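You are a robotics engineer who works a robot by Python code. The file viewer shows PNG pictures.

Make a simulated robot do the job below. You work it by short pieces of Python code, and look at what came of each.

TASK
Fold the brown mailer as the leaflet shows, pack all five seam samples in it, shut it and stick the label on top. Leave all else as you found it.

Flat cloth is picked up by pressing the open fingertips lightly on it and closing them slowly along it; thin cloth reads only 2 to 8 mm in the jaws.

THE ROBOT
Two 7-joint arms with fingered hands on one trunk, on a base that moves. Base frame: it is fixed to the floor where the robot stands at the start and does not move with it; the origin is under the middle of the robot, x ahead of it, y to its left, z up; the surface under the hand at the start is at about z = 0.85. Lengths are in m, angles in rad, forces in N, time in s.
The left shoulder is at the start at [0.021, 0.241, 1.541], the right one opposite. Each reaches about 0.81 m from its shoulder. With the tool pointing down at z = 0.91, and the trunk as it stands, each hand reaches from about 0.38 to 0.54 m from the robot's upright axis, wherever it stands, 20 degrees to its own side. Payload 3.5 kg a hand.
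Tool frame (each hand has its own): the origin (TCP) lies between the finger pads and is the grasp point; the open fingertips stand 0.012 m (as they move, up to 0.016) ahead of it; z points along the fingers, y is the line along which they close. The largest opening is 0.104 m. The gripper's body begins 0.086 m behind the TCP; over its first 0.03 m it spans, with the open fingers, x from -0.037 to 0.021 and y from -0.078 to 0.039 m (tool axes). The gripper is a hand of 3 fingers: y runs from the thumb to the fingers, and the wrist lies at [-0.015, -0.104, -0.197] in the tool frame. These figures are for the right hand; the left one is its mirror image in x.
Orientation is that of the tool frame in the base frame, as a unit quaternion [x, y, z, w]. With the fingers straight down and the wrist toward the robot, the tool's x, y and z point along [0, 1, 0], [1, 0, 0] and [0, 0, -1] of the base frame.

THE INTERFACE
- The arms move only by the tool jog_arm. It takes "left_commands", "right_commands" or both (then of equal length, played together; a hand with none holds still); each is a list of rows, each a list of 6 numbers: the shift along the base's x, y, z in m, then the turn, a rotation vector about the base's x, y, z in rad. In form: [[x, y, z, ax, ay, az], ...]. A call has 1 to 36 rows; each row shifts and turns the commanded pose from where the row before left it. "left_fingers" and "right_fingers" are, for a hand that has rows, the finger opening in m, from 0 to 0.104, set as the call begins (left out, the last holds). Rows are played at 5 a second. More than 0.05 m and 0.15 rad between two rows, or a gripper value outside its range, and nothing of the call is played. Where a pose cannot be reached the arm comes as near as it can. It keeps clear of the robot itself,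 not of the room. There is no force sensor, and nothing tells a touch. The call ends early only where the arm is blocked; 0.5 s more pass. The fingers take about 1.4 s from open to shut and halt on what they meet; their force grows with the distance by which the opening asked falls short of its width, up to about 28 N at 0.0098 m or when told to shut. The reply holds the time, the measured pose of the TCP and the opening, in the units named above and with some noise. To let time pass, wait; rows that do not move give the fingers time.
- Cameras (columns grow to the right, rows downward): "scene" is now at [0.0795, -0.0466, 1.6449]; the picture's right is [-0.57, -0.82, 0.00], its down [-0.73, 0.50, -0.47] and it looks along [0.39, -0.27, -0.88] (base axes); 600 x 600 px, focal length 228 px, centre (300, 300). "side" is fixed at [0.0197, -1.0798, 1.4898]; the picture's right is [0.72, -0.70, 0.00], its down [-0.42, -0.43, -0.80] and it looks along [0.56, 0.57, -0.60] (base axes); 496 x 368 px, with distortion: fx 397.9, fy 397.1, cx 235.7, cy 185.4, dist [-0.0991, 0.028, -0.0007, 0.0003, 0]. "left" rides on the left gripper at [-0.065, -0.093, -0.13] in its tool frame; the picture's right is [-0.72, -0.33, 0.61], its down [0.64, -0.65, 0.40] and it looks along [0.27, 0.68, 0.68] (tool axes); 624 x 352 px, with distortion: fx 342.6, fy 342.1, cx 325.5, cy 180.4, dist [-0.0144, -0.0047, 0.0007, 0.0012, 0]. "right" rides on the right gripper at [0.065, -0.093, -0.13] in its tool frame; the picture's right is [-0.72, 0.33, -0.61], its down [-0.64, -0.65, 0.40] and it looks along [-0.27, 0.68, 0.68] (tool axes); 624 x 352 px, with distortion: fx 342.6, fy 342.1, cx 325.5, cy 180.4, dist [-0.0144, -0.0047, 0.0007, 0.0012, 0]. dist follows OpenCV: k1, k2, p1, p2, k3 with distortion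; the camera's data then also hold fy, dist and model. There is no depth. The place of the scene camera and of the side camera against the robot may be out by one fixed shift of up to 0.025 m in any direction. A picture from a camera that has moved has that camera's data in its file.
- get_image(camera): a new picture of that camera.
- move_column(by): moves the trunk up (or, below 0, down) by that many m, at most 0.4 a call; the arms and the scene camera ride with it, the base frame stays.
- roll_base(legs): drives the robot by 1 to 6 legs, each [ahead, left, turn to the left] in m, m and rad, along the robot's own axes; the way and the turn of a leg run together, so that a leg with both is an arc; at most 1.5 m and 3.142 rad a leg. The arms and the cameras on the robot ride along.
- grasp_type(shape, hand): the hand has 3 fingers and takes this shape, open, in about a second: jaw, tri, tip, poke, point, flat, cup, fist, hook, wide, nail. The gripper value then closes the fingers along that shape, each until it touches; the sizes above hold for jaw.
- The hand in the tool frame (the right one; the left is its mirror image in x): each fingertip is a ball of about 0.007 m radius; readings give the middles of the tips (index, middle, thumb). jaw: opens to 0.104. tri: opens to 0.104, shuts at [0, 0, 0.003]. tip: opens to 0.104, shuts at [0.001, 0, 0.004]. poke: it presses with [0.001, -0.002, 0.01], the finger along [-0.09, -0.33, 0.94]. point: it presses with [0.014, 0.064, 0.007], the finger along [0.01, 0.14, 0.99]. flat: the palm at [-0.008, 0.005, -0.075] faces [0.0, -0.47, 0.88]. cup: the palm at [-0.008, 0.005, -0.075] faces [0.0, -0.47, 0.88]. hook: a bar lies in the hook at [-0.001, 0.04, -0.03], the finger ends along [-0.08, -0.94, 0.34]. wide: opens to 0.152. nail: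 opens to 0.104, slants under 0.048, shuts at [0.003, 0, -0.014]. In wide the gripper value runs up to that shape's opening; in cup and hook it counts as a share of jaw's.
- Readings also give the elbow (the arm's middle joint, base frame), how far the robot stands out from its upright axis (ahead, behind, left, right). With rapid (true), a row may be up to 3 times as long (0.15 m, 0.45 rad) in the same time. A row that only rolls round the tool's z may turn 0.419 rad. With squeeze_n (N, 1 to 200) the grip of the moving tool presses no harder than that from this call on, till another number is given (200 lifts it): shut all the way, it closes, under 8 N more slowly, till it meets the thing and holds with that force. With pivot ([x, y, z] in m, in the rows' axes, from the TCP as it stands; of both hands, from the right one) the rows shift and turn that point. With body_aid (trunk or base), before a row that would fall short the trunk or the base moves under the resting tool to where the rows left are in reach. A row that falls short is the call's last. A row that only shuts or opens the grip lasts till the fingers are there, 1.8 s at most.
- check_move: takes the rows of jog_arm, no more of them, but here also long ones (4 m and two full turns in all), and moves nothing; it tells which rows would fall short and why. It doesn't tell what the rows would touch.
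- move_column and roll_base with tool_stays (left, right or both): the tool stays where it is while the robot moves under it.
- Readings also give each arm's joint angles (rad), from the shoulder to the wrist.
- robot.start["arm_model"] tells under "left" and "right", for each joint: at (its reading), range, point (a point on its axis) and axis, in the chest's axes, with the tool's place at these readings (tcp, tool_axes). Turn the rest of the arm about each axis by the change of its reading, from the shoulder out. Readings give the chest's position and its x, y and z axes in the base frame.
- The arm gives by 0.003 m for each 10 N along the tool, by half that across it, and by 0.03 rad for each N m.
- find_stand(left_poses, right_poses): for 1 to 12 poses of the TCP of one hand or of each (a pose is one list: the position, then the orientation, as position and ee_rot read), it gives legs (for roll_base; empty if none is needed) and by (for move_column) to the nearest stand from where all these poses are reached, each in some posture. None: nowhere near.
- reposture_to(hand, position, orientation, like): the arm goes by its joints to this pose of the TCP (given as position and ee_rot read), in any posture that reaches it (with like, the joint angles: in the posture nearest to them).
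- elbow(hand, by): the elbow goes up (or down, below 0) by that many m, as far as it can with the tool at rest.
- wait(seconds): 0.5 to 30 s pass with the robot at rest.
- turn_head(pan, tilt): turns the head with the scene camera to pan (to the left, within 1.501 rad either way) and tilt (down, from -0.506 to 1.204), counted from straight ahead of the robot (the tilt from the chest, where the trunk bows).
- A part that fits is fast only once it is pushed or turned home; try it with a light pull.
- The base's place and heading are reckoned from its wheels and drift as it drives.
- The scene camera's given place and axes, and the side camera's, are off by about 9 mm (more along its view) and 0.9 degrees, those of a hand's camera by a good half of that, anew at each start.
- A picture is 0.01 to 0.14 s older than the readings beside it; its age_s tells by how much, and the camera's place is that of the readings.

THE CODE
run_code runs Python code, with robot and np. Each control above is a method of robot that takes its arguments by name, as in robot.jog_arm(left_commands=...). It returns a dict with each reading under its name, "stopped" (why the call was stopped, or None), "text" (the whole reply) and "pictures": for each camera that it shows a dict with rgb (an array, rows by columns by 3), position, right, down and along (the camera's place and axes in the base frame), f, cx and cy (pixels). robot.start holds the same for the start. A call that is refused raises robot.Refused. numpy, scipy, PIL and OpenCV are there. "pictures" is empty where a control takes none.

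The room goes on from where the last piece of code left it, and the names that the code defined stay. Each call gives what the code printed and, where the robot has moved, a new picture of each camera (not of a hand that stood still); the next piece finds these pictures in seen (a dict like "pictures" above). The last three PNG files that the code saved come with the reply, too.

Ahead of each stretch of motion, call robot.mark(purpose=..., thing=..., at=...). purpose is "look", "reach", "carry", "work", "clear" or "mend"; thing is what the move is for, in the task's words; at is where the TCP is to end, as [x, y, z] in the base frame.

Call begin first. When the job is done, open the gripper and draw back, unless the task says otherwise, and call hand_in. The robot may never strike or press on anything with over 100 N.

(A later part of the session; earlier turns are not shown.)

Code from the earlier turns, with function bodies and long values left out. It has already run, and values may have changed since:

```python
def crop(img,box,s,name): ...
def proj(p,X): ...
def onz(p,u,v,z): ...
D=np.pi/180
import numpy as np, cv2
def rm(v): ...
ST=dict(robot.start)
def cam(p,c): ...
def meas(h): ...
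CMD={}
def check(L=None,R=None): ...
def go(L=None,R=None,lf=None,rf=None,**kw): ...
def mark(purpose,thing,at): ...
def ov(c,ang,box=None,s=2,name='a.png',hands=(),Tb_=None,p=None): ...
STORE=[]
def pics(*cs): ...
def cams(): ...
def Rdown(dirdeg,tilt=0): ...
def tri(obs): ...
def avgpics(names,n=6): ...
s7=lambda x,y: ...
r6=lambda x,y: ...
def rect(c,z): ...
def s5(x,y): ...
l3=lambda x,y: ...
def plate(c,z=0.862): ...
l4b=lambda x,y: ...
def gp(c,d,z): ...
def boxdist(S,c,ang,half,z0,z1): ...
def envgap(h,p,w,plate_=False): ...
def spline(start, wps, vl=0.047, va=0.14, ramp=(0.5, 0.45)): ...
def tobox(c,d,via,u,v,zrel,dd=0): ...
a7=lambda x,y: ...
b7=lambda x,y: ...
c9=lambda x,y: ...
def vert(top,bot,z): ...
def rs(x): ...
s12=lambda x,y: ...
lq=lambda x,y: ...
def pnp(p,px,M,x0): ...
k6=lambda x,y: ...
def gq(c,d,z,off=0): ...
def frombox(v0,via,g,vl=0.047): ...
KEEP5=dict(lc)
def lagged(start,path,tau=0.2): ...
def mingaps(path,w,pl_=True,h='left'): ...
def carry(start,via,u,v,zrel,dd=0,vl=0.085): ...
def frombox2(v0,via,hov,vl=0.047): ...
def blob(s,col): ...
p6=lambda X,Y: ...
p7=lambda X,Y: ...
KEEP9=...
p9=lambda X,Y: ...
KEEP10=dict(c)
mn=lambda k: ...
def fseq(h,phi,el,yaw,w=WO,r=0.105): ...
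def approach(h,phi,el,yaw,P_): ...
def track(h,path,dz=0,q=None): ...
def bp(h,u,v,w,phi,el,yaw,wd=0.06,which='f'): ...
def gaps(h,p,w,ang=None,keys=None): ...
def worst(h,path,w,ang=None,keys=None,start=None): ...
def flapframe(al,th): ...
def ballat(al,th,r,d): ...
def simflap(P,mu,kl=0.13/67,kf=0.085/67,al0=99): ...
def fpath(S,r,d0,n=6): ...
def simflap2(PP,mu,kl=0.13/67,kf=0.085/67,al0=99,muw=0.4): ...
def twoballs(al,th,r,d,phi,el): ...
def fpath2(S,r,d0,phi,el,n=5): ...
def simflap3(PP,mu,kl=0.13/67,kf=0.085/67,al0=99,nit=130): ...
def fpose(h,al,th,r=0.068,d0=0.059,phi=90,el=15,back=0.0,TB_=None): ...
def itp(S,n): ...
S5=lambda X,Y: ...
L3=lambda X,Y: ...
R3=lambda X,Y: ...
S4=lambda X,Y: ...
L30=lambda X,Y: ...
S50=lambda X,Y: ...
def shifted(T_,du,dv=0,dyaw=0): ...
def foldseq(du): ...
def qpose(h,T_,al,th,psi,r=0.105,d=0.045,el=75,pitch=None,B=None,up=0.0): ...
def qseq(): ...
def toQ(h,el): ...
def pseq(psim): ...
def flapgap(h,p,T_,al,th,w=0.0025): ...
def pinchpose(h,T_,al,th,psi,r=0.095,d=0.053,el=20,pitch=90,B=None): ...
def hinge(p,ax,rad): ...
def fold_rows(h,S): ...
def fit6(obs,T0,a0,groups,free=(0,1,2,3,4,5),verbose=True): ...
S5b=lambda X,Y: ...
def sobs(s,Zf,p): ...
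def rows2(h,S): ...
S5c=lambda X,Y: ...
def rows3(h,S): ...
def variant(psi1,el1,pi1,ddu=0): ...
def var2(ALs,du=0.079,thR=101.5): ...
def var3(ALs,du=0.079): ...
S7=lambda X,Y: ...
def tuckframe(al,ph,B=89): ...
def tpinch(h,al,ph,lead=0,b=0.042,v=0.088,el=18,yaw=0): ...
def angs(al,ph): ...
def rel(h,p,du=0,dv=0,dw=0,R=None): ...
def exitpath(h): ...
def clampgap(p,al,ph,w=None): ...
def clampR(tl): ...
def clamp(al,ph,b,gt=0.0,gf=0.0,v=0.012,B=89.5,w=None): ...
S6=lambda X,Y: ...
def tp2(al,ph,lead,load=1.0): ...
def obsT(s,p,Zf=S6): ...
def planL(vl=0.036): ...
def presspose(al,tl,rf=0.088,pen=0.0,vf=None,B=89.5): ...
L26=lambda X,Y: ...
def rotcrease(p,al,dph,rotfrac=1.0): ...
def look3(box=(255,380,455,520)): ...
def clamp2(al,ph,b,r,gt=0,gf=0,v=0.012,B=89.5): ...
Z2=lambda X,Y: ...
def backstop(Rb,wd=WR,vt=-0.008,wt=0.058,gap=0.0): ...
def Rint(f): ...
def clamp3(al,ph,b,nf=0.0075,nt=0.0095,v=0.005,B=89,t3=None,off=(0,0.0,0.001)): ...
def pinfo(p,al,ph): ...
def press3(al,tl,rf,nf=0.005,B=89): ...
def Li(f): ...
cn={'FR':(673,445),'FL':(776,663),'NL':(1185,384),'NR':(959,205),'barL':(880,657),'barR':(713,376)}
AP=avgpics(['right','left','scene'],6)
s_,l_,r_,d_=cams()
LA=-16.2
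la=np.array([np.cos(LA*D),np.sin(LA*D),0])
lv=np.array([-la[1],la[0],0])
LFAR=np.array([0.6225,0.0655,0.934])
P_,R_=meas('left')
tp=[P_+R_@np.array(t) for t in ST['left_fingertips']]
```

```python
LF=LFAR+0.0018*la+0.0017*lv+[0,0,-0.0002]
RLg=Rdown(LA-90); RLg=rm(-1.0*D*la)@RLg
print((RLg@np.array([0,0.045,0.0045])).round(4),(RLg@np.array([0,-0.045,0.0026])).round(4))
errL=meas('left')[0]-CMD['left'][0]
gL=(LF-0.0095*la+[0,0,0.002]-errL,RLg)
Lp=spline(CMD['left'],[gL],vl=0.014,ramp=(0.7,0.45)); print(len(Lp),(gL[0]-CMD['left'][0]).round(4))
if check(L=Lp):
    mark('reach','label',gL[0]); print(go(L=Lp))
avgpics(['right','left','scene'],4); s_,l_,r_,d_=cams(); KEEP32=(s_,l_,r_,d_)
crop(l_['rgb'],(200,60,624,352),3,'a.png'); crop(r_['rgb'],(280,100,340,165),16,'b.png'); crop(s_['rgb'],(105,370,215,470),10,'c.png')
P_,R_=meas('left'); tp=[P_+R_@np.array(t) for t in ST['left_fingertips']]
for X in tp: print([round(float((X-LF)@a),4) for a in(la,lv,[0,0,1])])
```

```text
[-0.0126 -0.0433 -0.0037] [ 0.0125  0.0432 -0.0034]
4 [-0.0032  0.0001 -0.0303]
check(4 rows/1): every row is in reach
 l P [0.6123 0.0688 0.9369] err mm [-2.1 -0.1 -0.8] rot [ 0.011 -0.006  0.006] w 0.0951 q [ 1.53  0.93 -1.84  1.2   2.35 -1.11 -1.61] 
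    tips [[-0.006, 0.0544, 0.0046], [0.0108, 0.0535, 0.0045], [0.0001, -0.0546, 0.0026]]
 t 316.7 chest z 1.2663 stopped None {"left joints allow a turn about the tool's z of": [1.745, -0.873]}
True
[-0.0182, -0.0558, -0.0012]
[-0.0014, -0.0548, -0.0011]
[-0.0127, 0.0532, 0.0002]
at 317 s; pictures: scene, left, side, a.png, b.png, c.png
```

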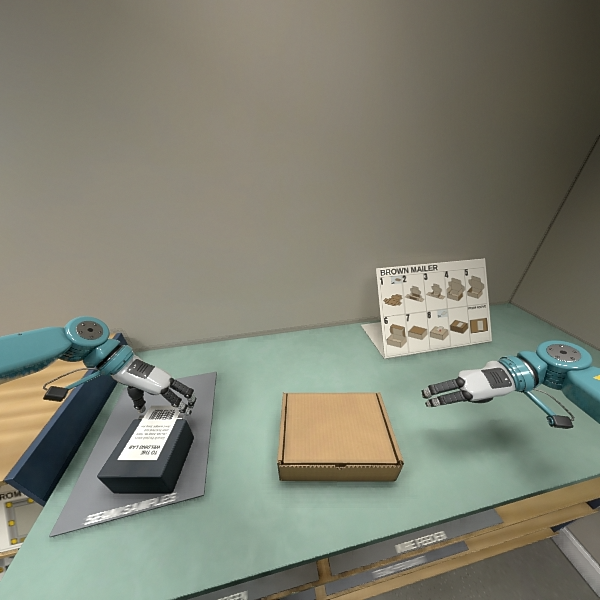

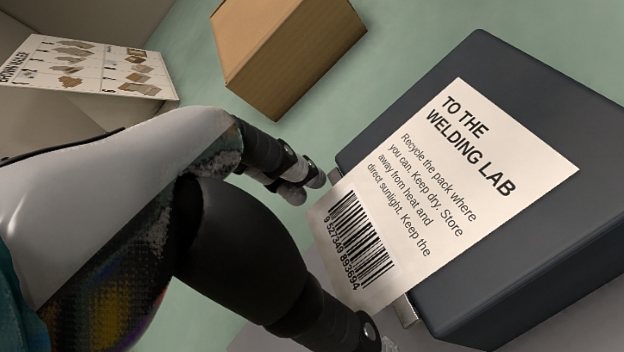

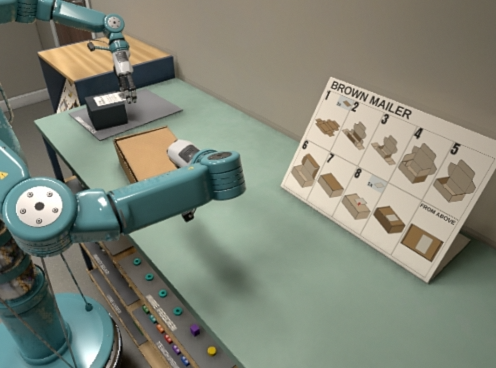

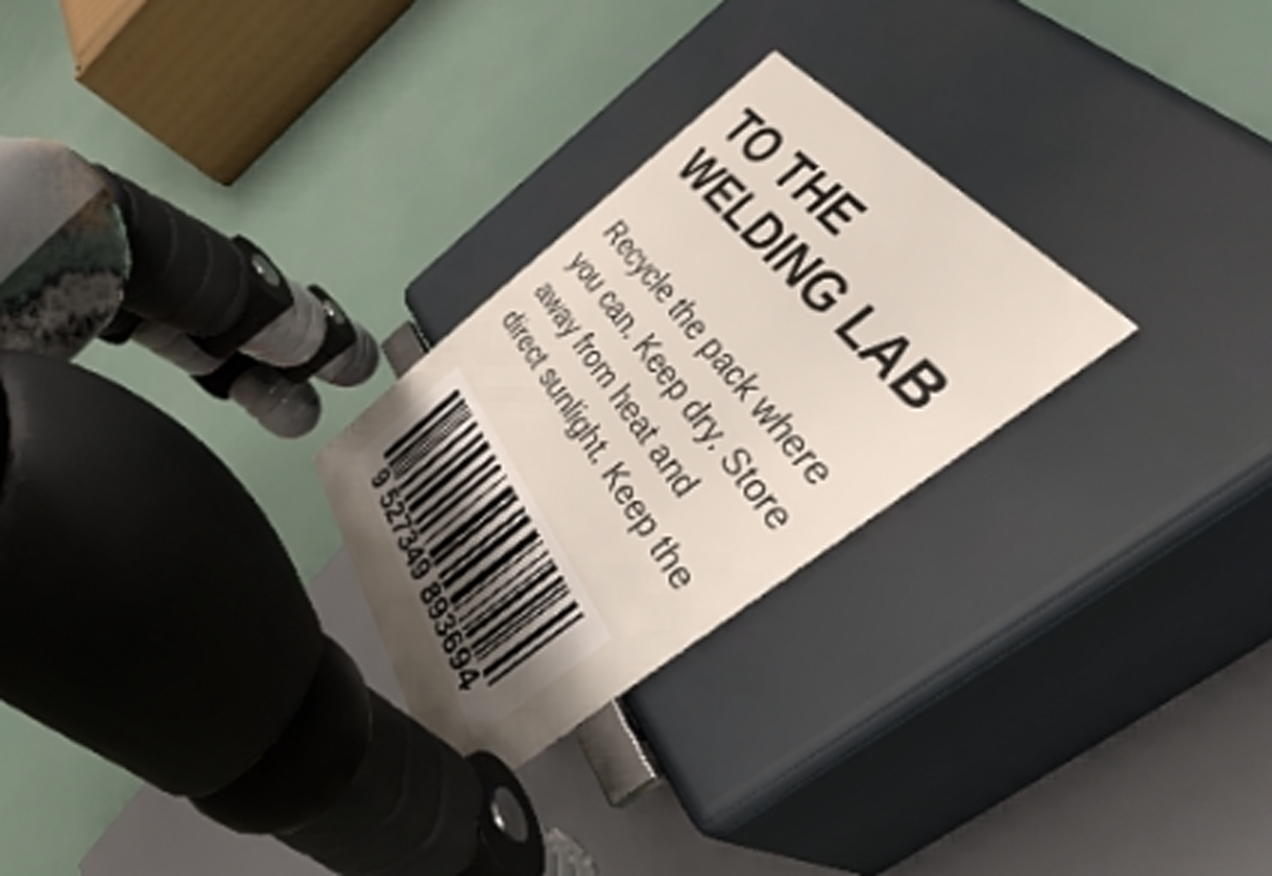

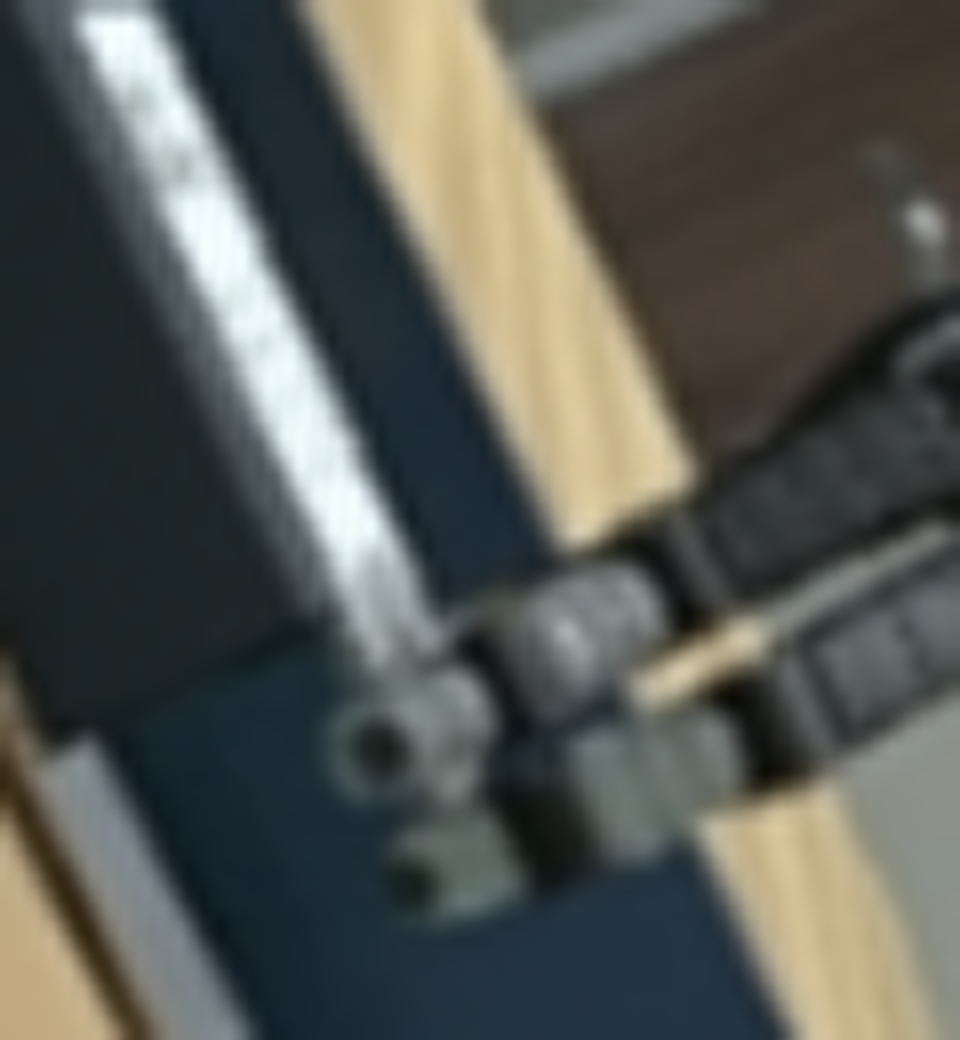

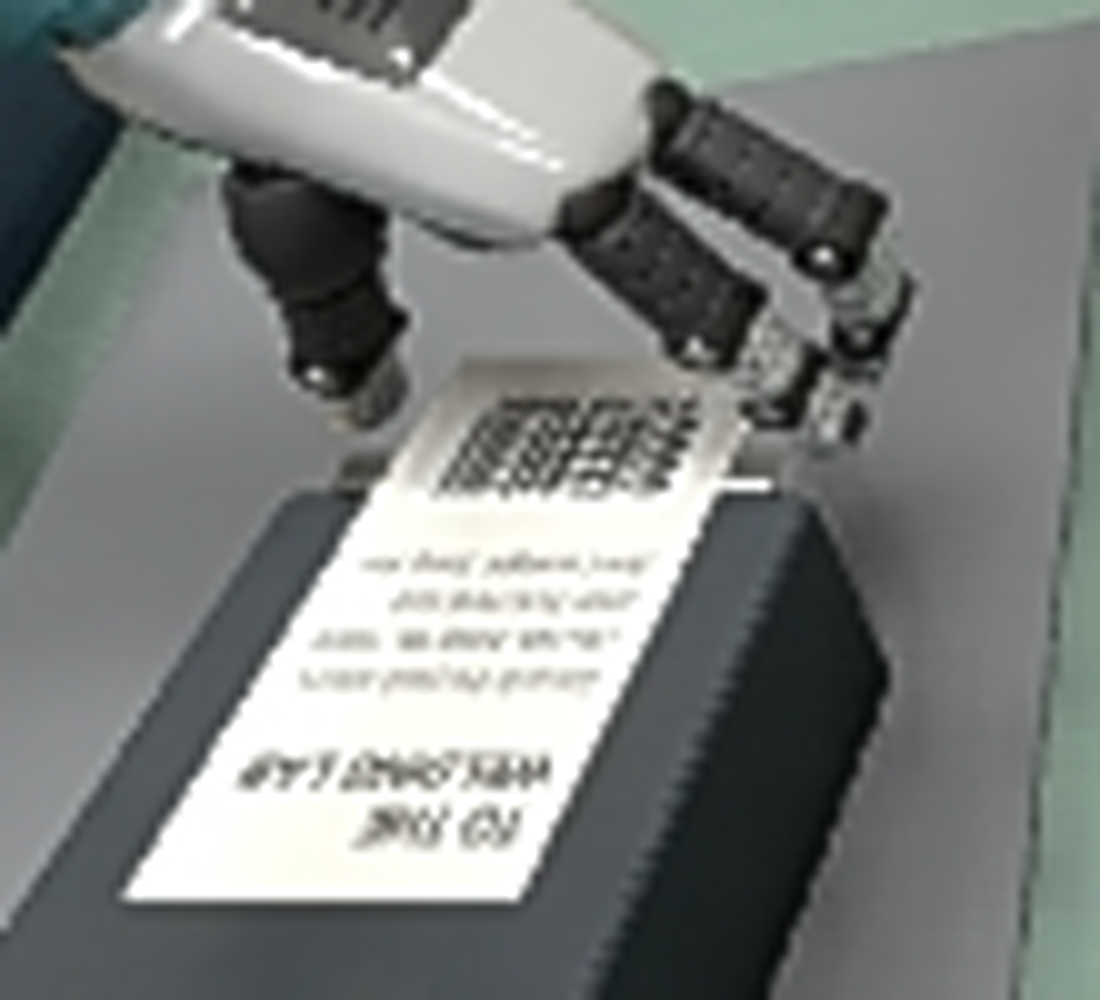

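```python
g2=(CMD['left'][0]+0.0025*la+0.0012*lv+[0,0,-0.0014],CMD['left'][1])
mark('reach','label',g2[0]); print(go(L=[g2]))
P_,R_=meas('left'); tp=[P_+R_@np.array(t) for t in ST['left_fingertips']]
for X in tp: print([round(float((X-LF)@a),4) for a in(la,lv,[0,0,1])])
avgpics(['right','left'],4); s_,l_,r_,d_=cams()
crop(l_['rgb'],(260,130,460,352),5,'a.png'); crop(r_['rgb'],(280,100,340,165),16,'b.png')
```

```text
l P [0.617  0.0706 0.9349] err mm [-0.2  1.2 -1.4] rot [ 0.011 -0.006  0.006] w 0.0951 q [ 1.52  0.92 -1.84  1.19  2.35 -1.12 -1.61] 
    tips [[-0.006, 0.0544, 0.0046], [0.0108, 0.0535, 0.0045], [0.0001, -0.0546, 0.0026]]
 t 317.2 chest z 1.2663 stopped None {"left joints allow a turn about the tool's z of": [1.745, -0.873]}
True
[-0.0142, -0.0528, -0.0032]
[0.0026, -0.0518, -0.0031]
[-0.0087, 0.0562, -0.0018]
at 317 s; pictures: scene, side, a.png, b.png
```

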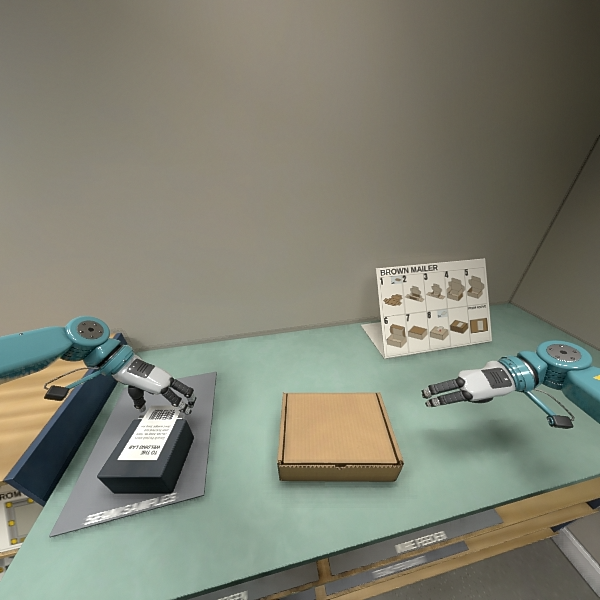

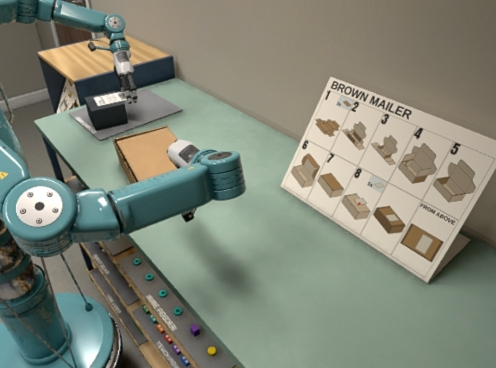

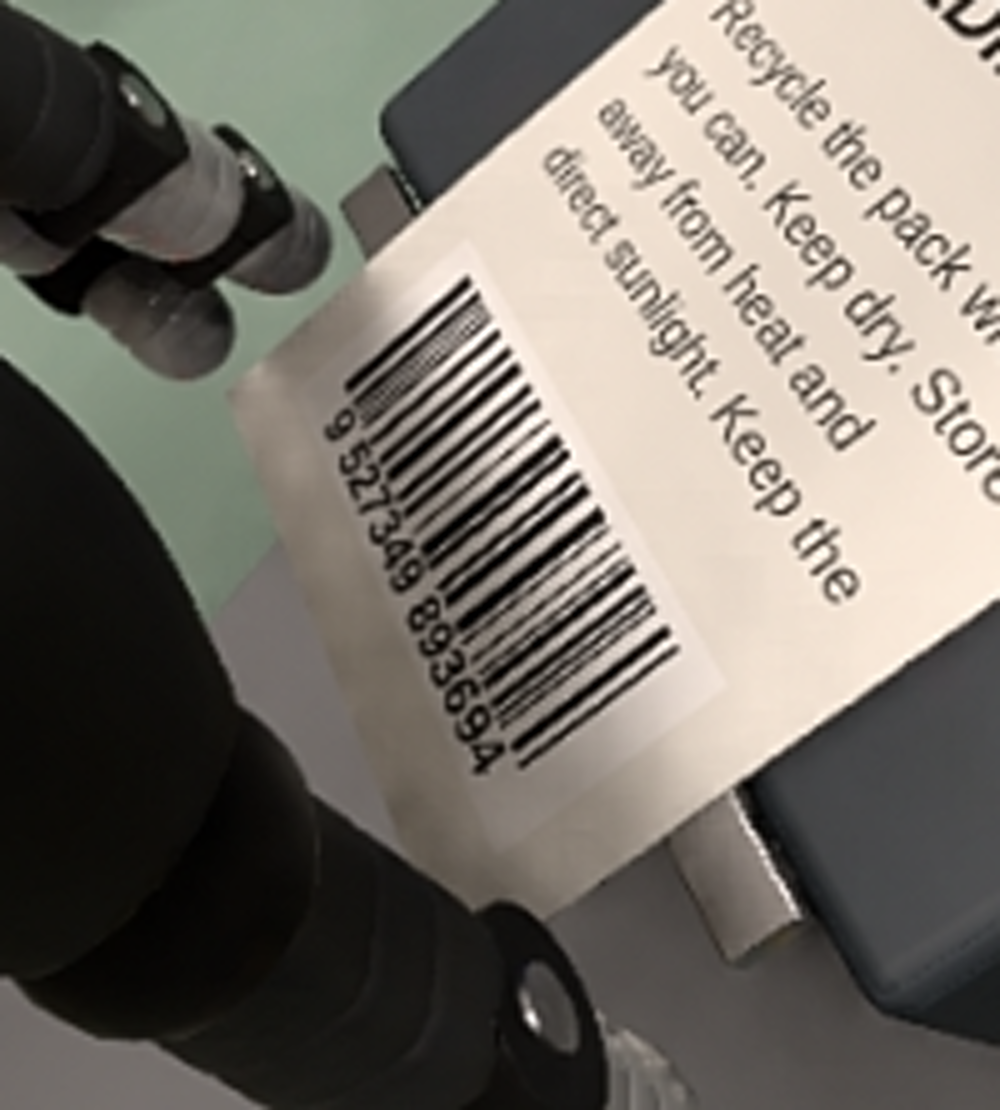

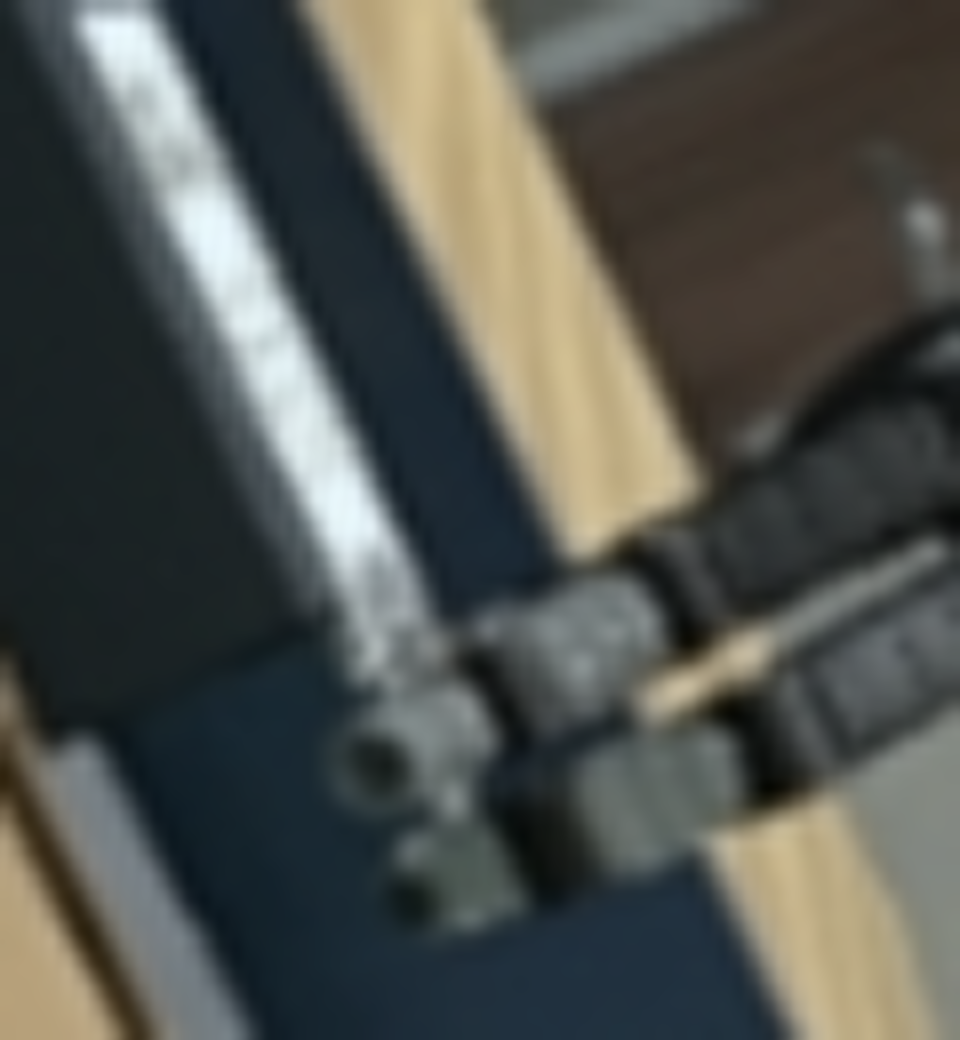

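```python
mark('reach','label',CMD['left'][0]); print(go(L=[CMD['left']],lf=0.066,squeeze_n=4))
def labtips():
    P_,R_=meas('left'); tp=[P_+R_@np.array(t) for t in ST['left_fingertips']]
    for X in tp: print([round(float((X-LF)@a),4) for a in(la,lv,[0,0,1])])
labtips()
pics('right','left','scene'); s_,l_,r_,d_=cams(); KEEP33=(s_,l_,r_,d_)
crop(l_['rgb'],(200,60,624,352),3,'a.png'); crop(r_['rgb'],(270,85,340,165),13,'b.png'); crop(s_['rgb'],(105,370,215,470),10,'c.png')
```

```text
l P [0.617  0.0708 0.9348] err mm [-0.2  1.4 -1.5] rot [ 0.011 -0.006  0.006] w 0.0674 q [ 1.52  0.92 -1.84  1.19  2.35 -1.12 -1.61] 
    tips [[-0.0063, 0.0436, 0.0042], [0.0108, 0.0402, 0.0036], [0.0004, -0.0421, 0.0023]]
 t 318.9 chest z 1.2663 stopped None {"left joints allow a turn about the tool's z of": [1.745, -0.873]}
True
[-0.0146, -0.0418, -0.003]
[0.0025, -0.0383, -0.0023]
[-0.0084, 0.0439, -0.0015]
at 319 s; pictures: scene, left, side, a.png, b.png, c.png
```

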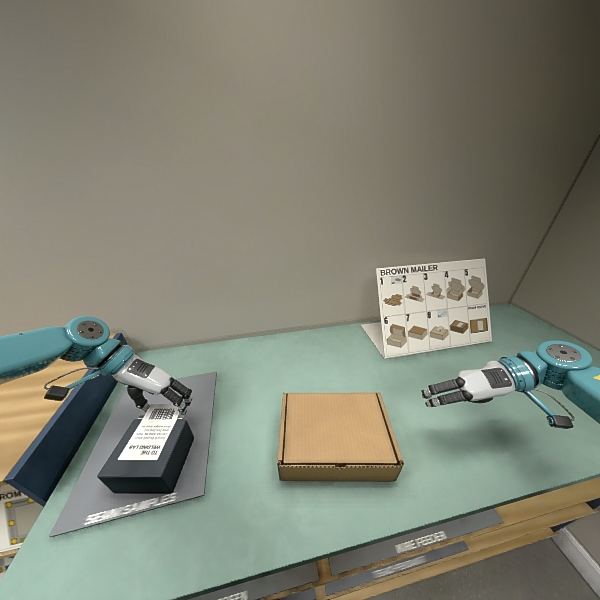

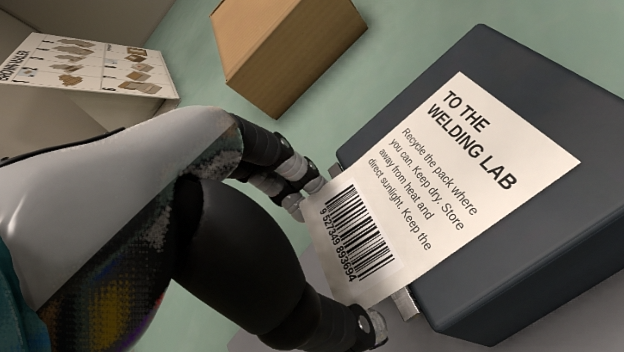

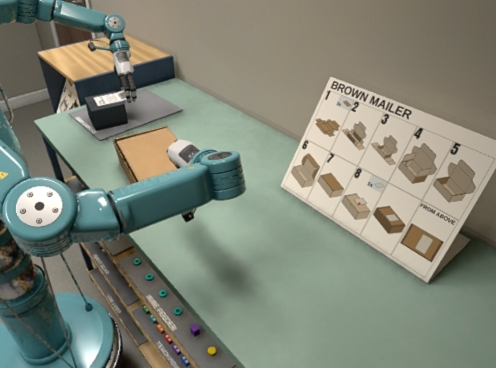

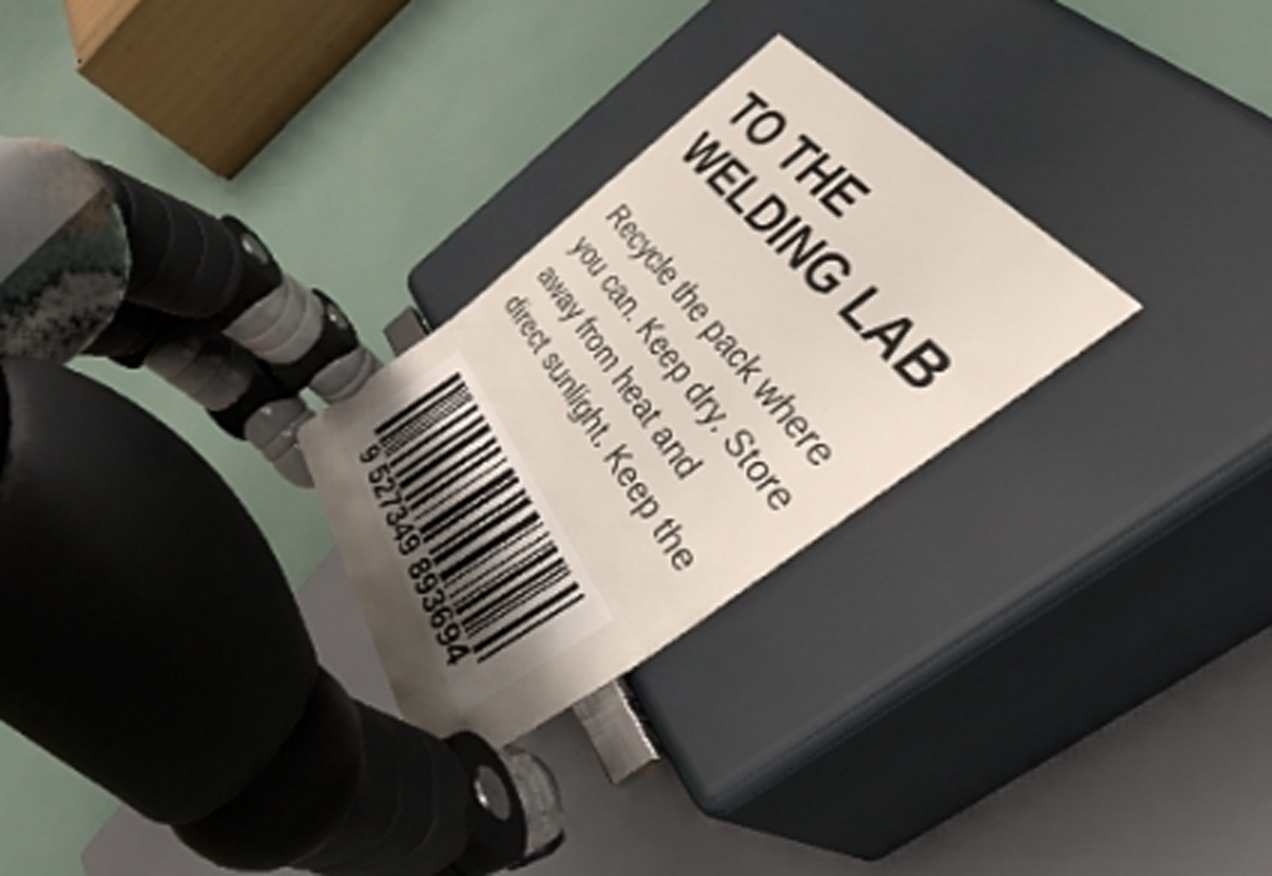

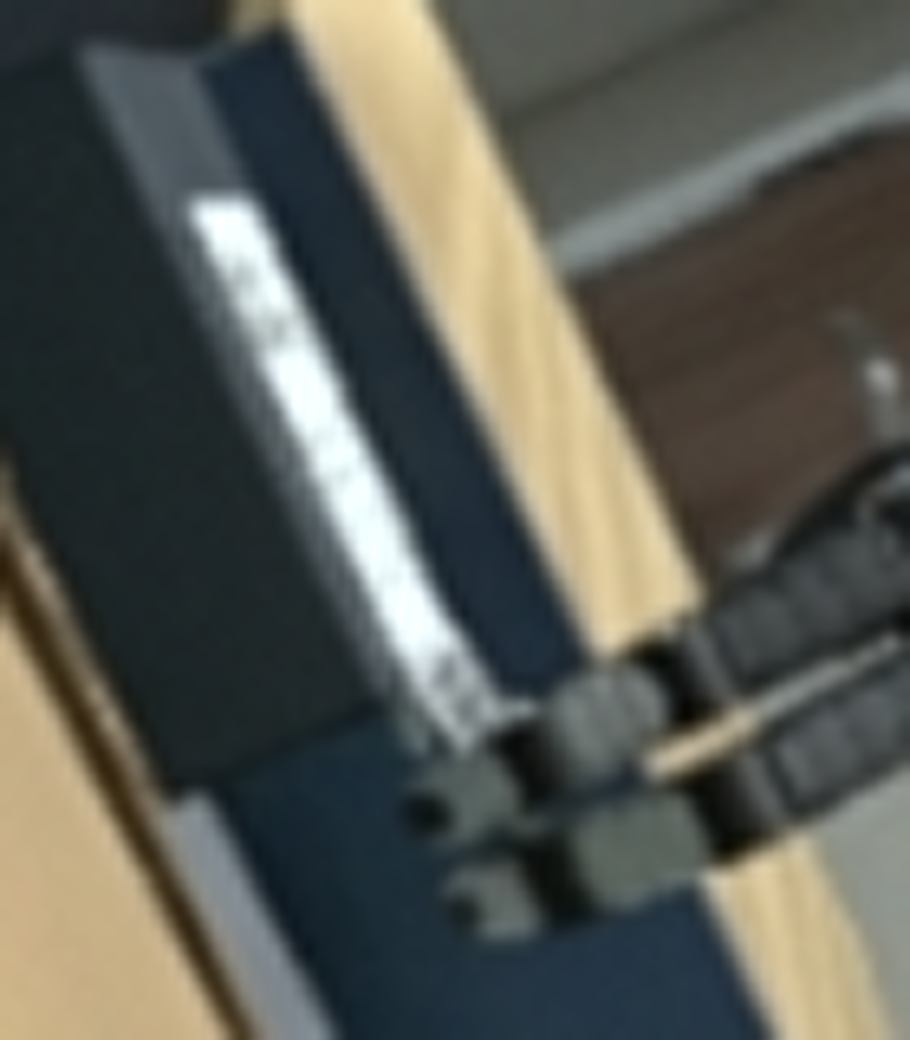

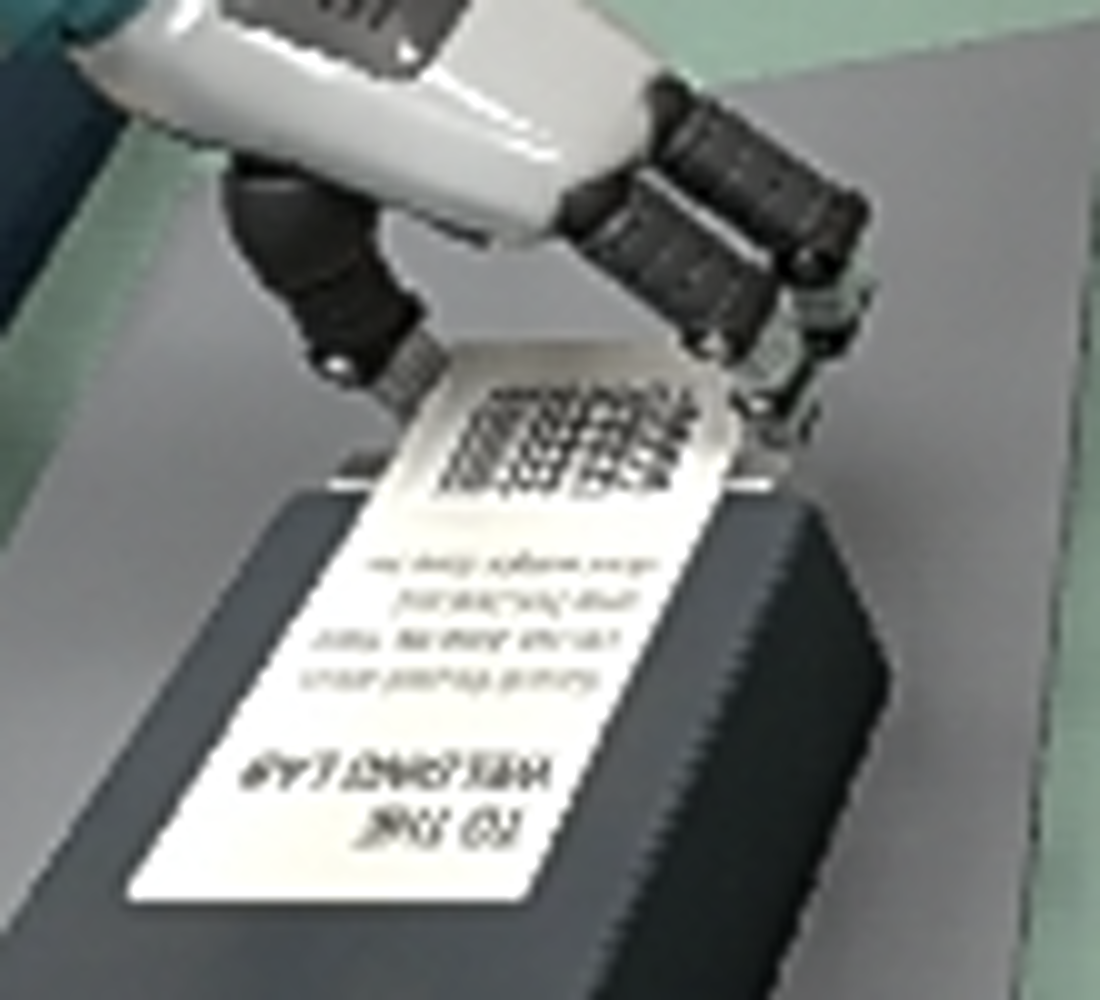

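```python
cand=[(i,x[0],x[1]) for i,x in enumerate(STORE)][-25:]; print(cand)
pre=[x[2] for x in STORE if x[0]=='left' and 317.1<x[1]<318.5]
print(len(pre))
avgpics(['left','right','scene'],6); s_,l_,r_,d_=cams()
g0=np.mean([p['rgb'] for p in pre],axis=0).astype(np.uint8) if pre else KEEP32[1]['rgb']
a_=cv2.cvtColor(g0,cv2.COLOR_RGB2GRAY); b_=cv2.cvtColor(l_['rgb'],cv2.COLOR_RGB2GRAY)
P0=cv2.goodFeaturesToTrack(a_,300,0.02,5); P1,st,er_=cv2.calcOpticalFlowPyrLK(a_,b_,P0,None,winSize=(13,13),maxLevel=2)
rows=[]
for p0,p1,s1 in zip(P0[:,0],P1[:,0],st[:,0]):
    X=onz(l_,*p0,0.934); a=(X-LFAR)@la; v=(X-LFAR)@lv
    if s1 and -0.115<a<0.002 and abs(v)<0.039:
        J=proj(l_,X+[0,0,0.001])-proj(l_,X); d=p1-p0; rows.append((a,v,d@J/(J@J),(d[0]*J[1]-d[1]*J[0])/np.linalg.norm(J)))
for r in sorted(rows,reverse=True)[:70:2]: print(np.round(r,4))
crop(l_['rgb'],(270,140,410,352),6,'a.png'); crop(g0,(270,140,410,352),6,'b.png')
```

```text
[(595, 'left', 315.5), (596, 'scene', 315.5), (597, 'right', 316.7), (598, 'left', 316.7), (599, 'scene', 316.7), (600, 'right', 316.7), (601, 'left', 316.7), (602, 'scene', 316.7), (603, 'right', 316.7), (604, 'left', 316.7), (605, 'scene', 316.7), (606, 'right', 316.7), (607, 'left', 316.7), (608, 'scene', 316.7), (609, 'right', 317.2), (610, 'left', 317.2), (611, 'right', 317.2), (612, 'left', 317.2), (613, 'right', 317.2), (614, 'left', 317.2), (615, 'right', 317.2), (616, 'left', 317.2), (617, 'right', 318.9), (618, 'left', 318.9), (619, 'scene', 318.9)]
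4
[-0.0057  0.033   7.5515 -3.2545]
[-0.0117  0.      4.6587 -1.055 ]
[-0.0117 -0.0047  4.6368 -0.9265]
[-0.0118  0.022   4.6411 -1.1814]
[-0.012   0.0152  4.7915 -1.1421]
[-0.0124 -0.0178  4.5353 -0.8922]
[-0.014   0.0177  4.431  -1.1583]
[-0.0146 -0.0031  4.358  -0.8414]
[-0.0155  0.008   4.2054 -0.9572]
[-0.0157 -0.0151  4.1397 -0.7524]
[-0.0161  0.0109  4.2192 -1.0335]
[-0.0161 -0.0111  4.0103 -0.8835]
[-0.0164 -0.0198  4.1173 -0.7959]
[-0.0227  0.0095  1.6822 -3.9464]
[-0.0253  0.0121  0.9847 -4.4412]
[-0.0263  0.0039  1.9058 -2.0277]
[-0.0279  0.0199 -0.1027 -5.3417]
[-0.0295 -0.0009  1.8055 -0.8132]
[-0.0298 -0.0041  0.8159 -3.4109]
[-0.0316  0.0143  1.6137 -0.654 ]
[-0.0329  0.0382  1.1957 -0.8181]
[-0.0345  0.0045  1.3616 -0.6285]
[-0.0345  0.02    1.3767 -0.5963]
[-0.0347 -0.0177  1.2725 -0.7297]
[-0.0347  0.0154  1.4154 -0.6574]
[-0.0348  0.0226  1.3899 -0.6102]
[-0.0488 -0.0228  0.47   -0.164 ]
[-0.049  -0.0193  0.5067 -0.119 ]
[-0.0494 -0.0265  0.4305 -0.2214]
[-0.0495  0.0037  0.645   0.0001]
[-0.0497  0.0086  0.6612 -0.1008]
[-0.0502 -0.0027  0.5978 -0.0924]
[-0.0513 -0.0091  0.5258 -0.3632]
[-0.0519  0.0227  0.7494 -0.1376]
[-0.0519  0.0174  0.6994 -0.2696]
at 319 s; pictures: a.png, b.png
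```

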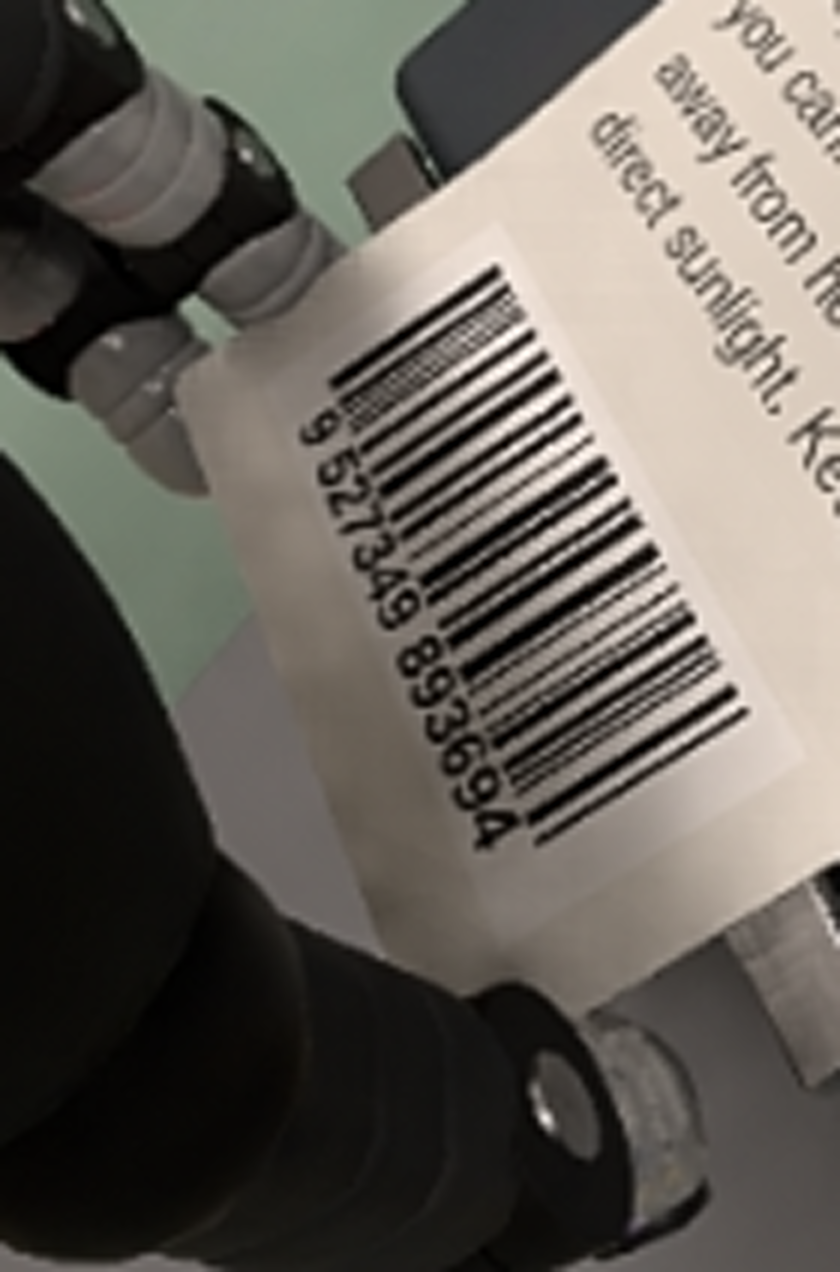

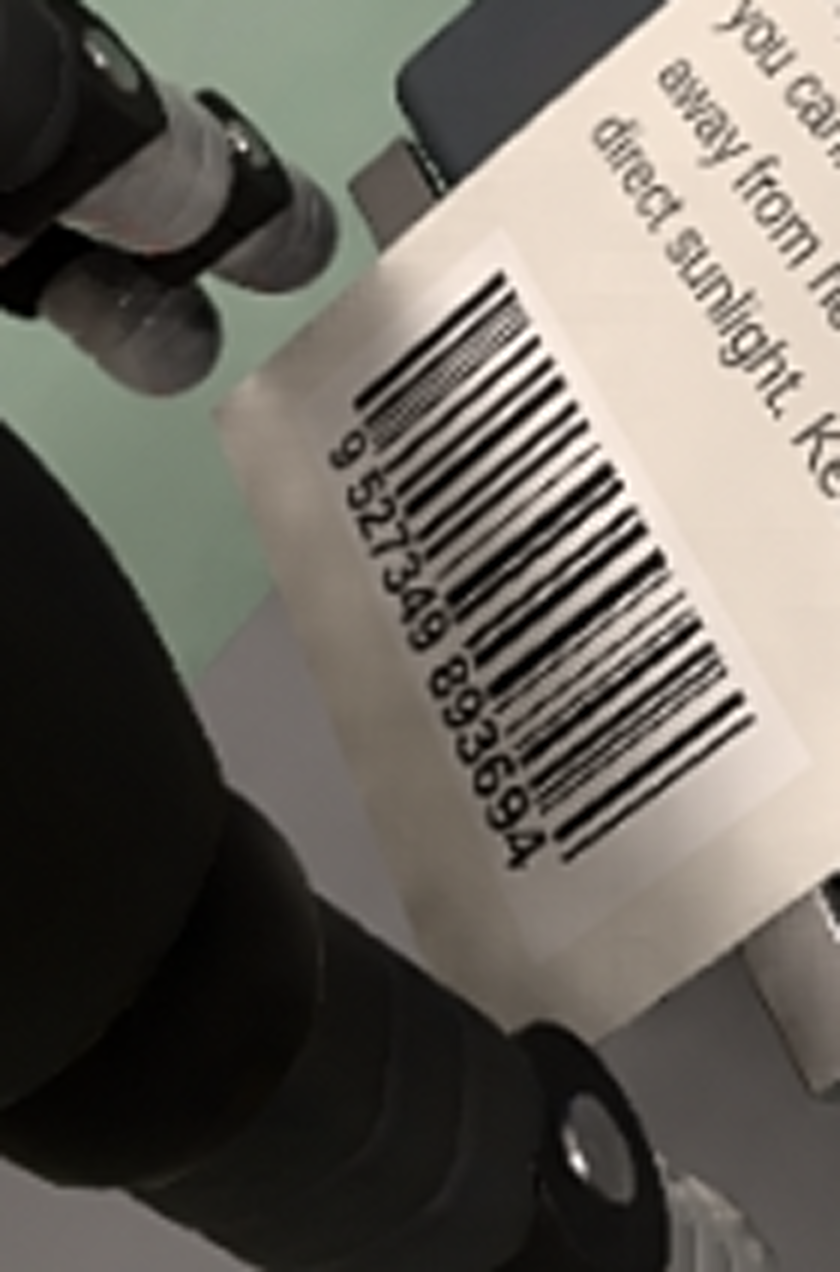

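```python
for i in range(4):
    r=robot.get_image(camera='left'); print({k:v for k,v in r.items() if k in('clock','left_width','left_fingertips','left_position')})
print(r['text'][:1500])
```

```text
{}
{}
{}
{}
taken
at 319 s; pictures: none, as the robot has not moved
```

```python
prev=l_['rgb'].copy()
r=robot.wait(seconds=0.5); print({k:v for k,v in r.items() if k in('clock','left_width','left_fingertips','left_position')})
print(r['text'][:1200])
avgpics(['left'],4); s_,l_,r_,d_=cams()
crop(l_['rgb'],(270,140,410,352),6,'a.png')
```

```text
{'clock': 319.4, 'left_position': [0.617, 0.0708, 0.9348], 'left_width': 0.0674, 'left_fingertips': [[-0.0063, 0.0436, 0.0042], [0.0108, 0.0402, 0.0036], [0.0004, -0.0421, 0.0023]]}
clock: 319.4
left_position: [0.617, 0.0708, 0.9348]
left_ee_rot: [0.99, -0.138, 0.001, 0.003]
left_width: 0.0674
left_shape: jaw
left_fingertips: [[-0.0063, 0.0436, 0.0042], [0.0108, 0.0402, 0.0036], [0.0004, -0.0421, 0.0023]]
left_joint angles: [1.524, 0.92, -1.84, 1.187, 2.349, -1.121, -1.614]
left_elbow: [0.42, 0.272, 1.2326]
right_position: [0.4389, -0.496, 0.9835]
right_ee_rot: [0.022, 0.945, 0.252, 0.206]
right_width: 0.0074
right_shape: jaw
right_fingertips: [[0.0059, 0.0109, 0.0045], [-0.0106, 0.011, 0.0047], [0.0, -0.0113, 0.0027]]
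right_joint angles: [0.693, 0.901, -0.565, 1.264, -0.899, 1.45, 1.178]
right_elbow: [0.1132, -0.6039, 1.1152]
trunk travel left (down, up): [-0.36, 0.394]
robot x, y, heading: [0.0561, -0.1081, -0.261]
stands out: [0.548, 0.24, 0.531, 0.543]
chest position: [0.0843, -0.1145, 1.2663]
chest axes: [[0.9619, -0.2605, -0.0833], [0.2614, 0.9652, -0.0001], [0.0804, -0.0217, 0.9965]]
head pan, tilt: [-0.002, 0.552]
at 319 s; pictures: scene, side, a.png
```

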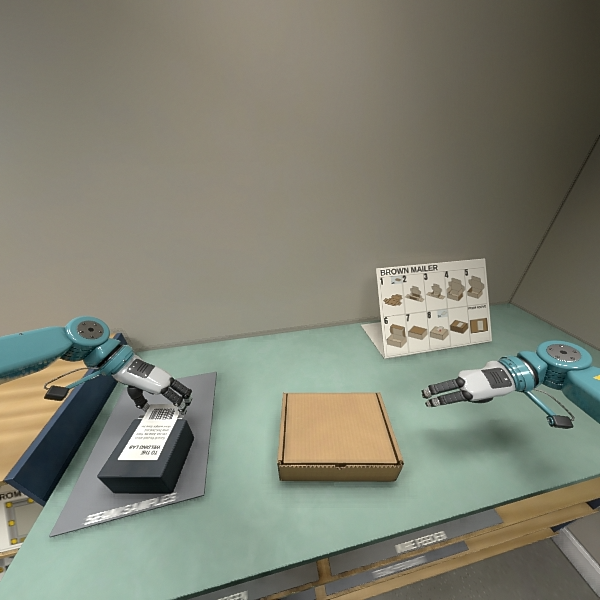

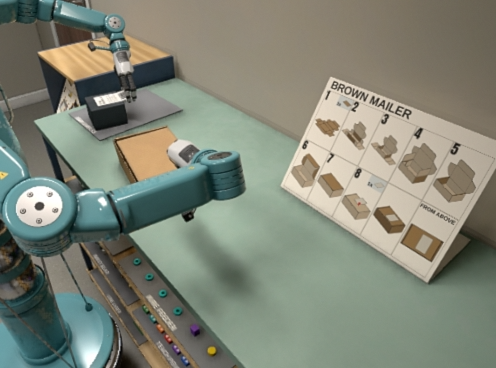

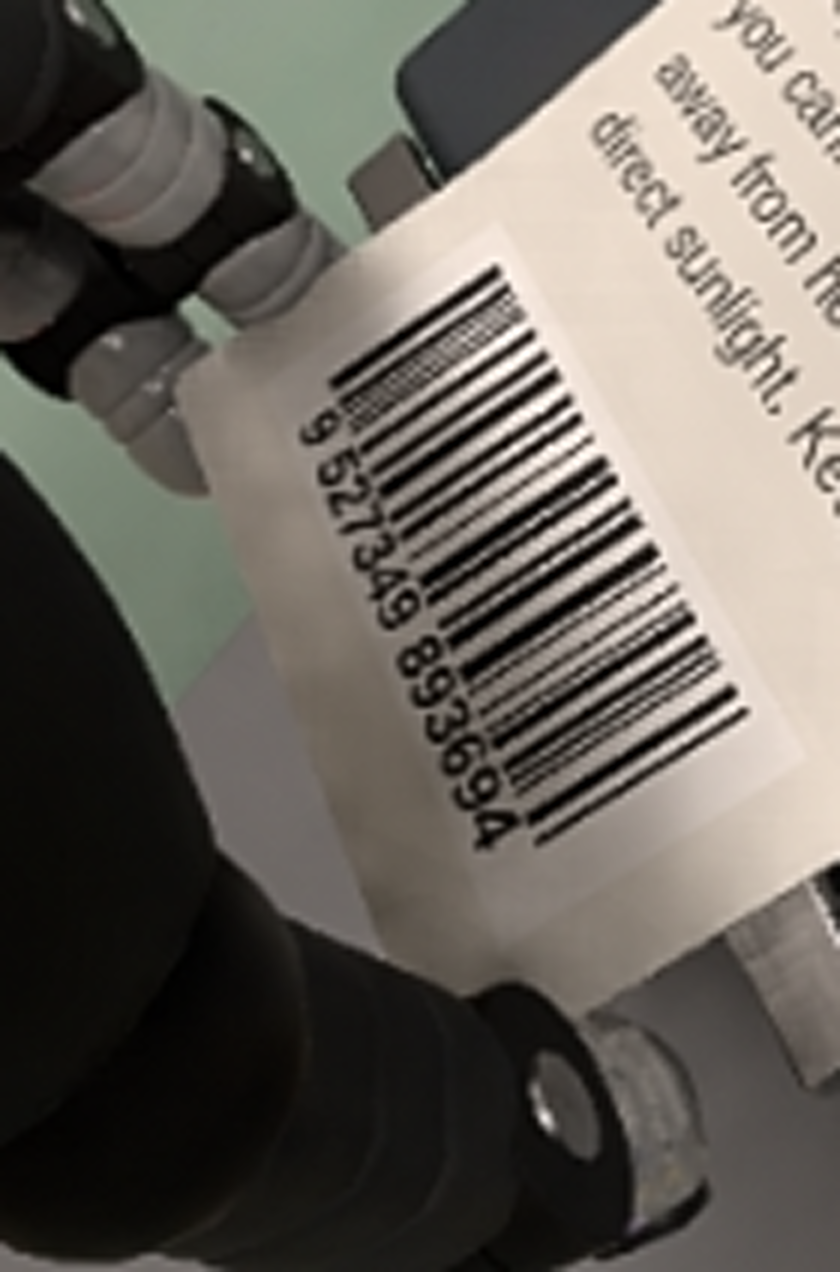

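```python
b_=cv2.cvtColor(l_['rgb'],cv2.COLOR_RGB2GRAY)
P1,st,er_=cv2.calcOpticalFlowPyrLK(a_,b_,P0,None,winSize=(15,15),maxLevel=2)
rows=[]
for p0,p1,s1 in zip(P0[:,0],P1[:,0],st[:,0]):
    X=onz(l_,*p0,0.934); a=(X-LFAR)@la; v=(X-LFAR)@lv
    if s1 and -0.17<a<0.002 and abs(v)<0.07: rows.append((a,v,*(p1-p0)))
rows=np.array(rows)
for lo,hi in[(-.018,-.009),(-.036,-.031),(-.054,-.046),(-.062,-.054),(-.07,-.062),(-.08,-.07),(-.095,-.08),(-.107,-.095),(-.12,-.107),(-.17,-.12)]:
    m=(rows[:,0]>lo)&(rows[:,0]<=hi)&(abs(rows[:,1])<(0.04 if hi>-0.11 else 0.07))
    if m.any():
        X=LFAR+la*rows[m,0].mean(); J=np.array([proj(l_,X+0.001*d)-proj(l_,X) for d in(la,lv,np.array([0,0,1.]))])
        print(lo,hi,m.sum(),np.median(rows[m,2:],axis=0).round(2),'px/mm la,lv,z',J.round(2).tolist())
m=(abs(rows[:,1])>0.042); print(rows[m].round(3))
d=cv2.absdiff(a_,b_); crop(np.dstack([a_,b_,b_]),(270,0,624,352),3,'a.png')
```

```text
-0.018 -0.009 24 [-4.56 -3.18] px/mm la,lv,z [[-1.41, 1.13], [0.67, 1.51], [-1.14, -0.56]]
-0.036 -0.031 15 [-1.26 -1.37] px/mm la,lv,z [[-1.51, 1.21], [0.81, 1.46], [-1.07, -0.67]]
-0.054 -0.046 23 [-0.56 -0.58] px/mm la,lv,z [[-1.59, 1.27], [0.94, 1.42], [-0.99, -0.77]]
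-0.062 -0.054 22 [-0.52 -0.56] px/mm la,lv,z [[-1.63, 1.31], [1.01, 1.39], [-0.95, -0.82]]
-0.07 -0.062 23 [-0.59 -0.56] px/mm la,lv,z [[-1.67, 1.34], [1.08, 1.37], [-0.91, -0.87]]
-0.08 -0.07 25 [-0.6  -0.51] px/mm la,lv,z [[-1.72, 1.38], [1.15, 1.34], [-0.87, -0.93]]
-0.095 -0.08 27 [-0.52 -0.43] px/mm la,lv,z [[-1.82, 1.46], [1.32, 1.27], [-0.76, -1.06]]
-0.107 -0.095 20 [-0.42 -0.4 ] px/mm la,lv,z [[-1.87, 1.5], [1.42, 1.23], [-0.7, -1.14]]
-0.12 -0.107 2 [-0.62 -0.3 ] px/mm la,lv,z [[-1.95, 1.57], [1.57, 1.16], [-0.6, -1.26]]
[[ -0.007   0.045  -5.475  -7.432]
 [ -0.006  -0.053  -3.482   3.77 ]
 [ -0.016  -0.065   0.138   0.826]
 [ -0.033   0.05   -1.08   -0.816]
 [ -0.034  -0.049  -0.197  -0.648]
 [ -0.008   0.042  -5.481  -7.394]
 [ -0.009   0.048  -5.751  -7.649]
 [ -0.013   0.049  -6.516 -10.015]
 [ -0.026  -0.049  -2.244   1.773]
 [ -0.013   0.047  -6.001  -7.881]]
at 319 s; pictures: a.png
```

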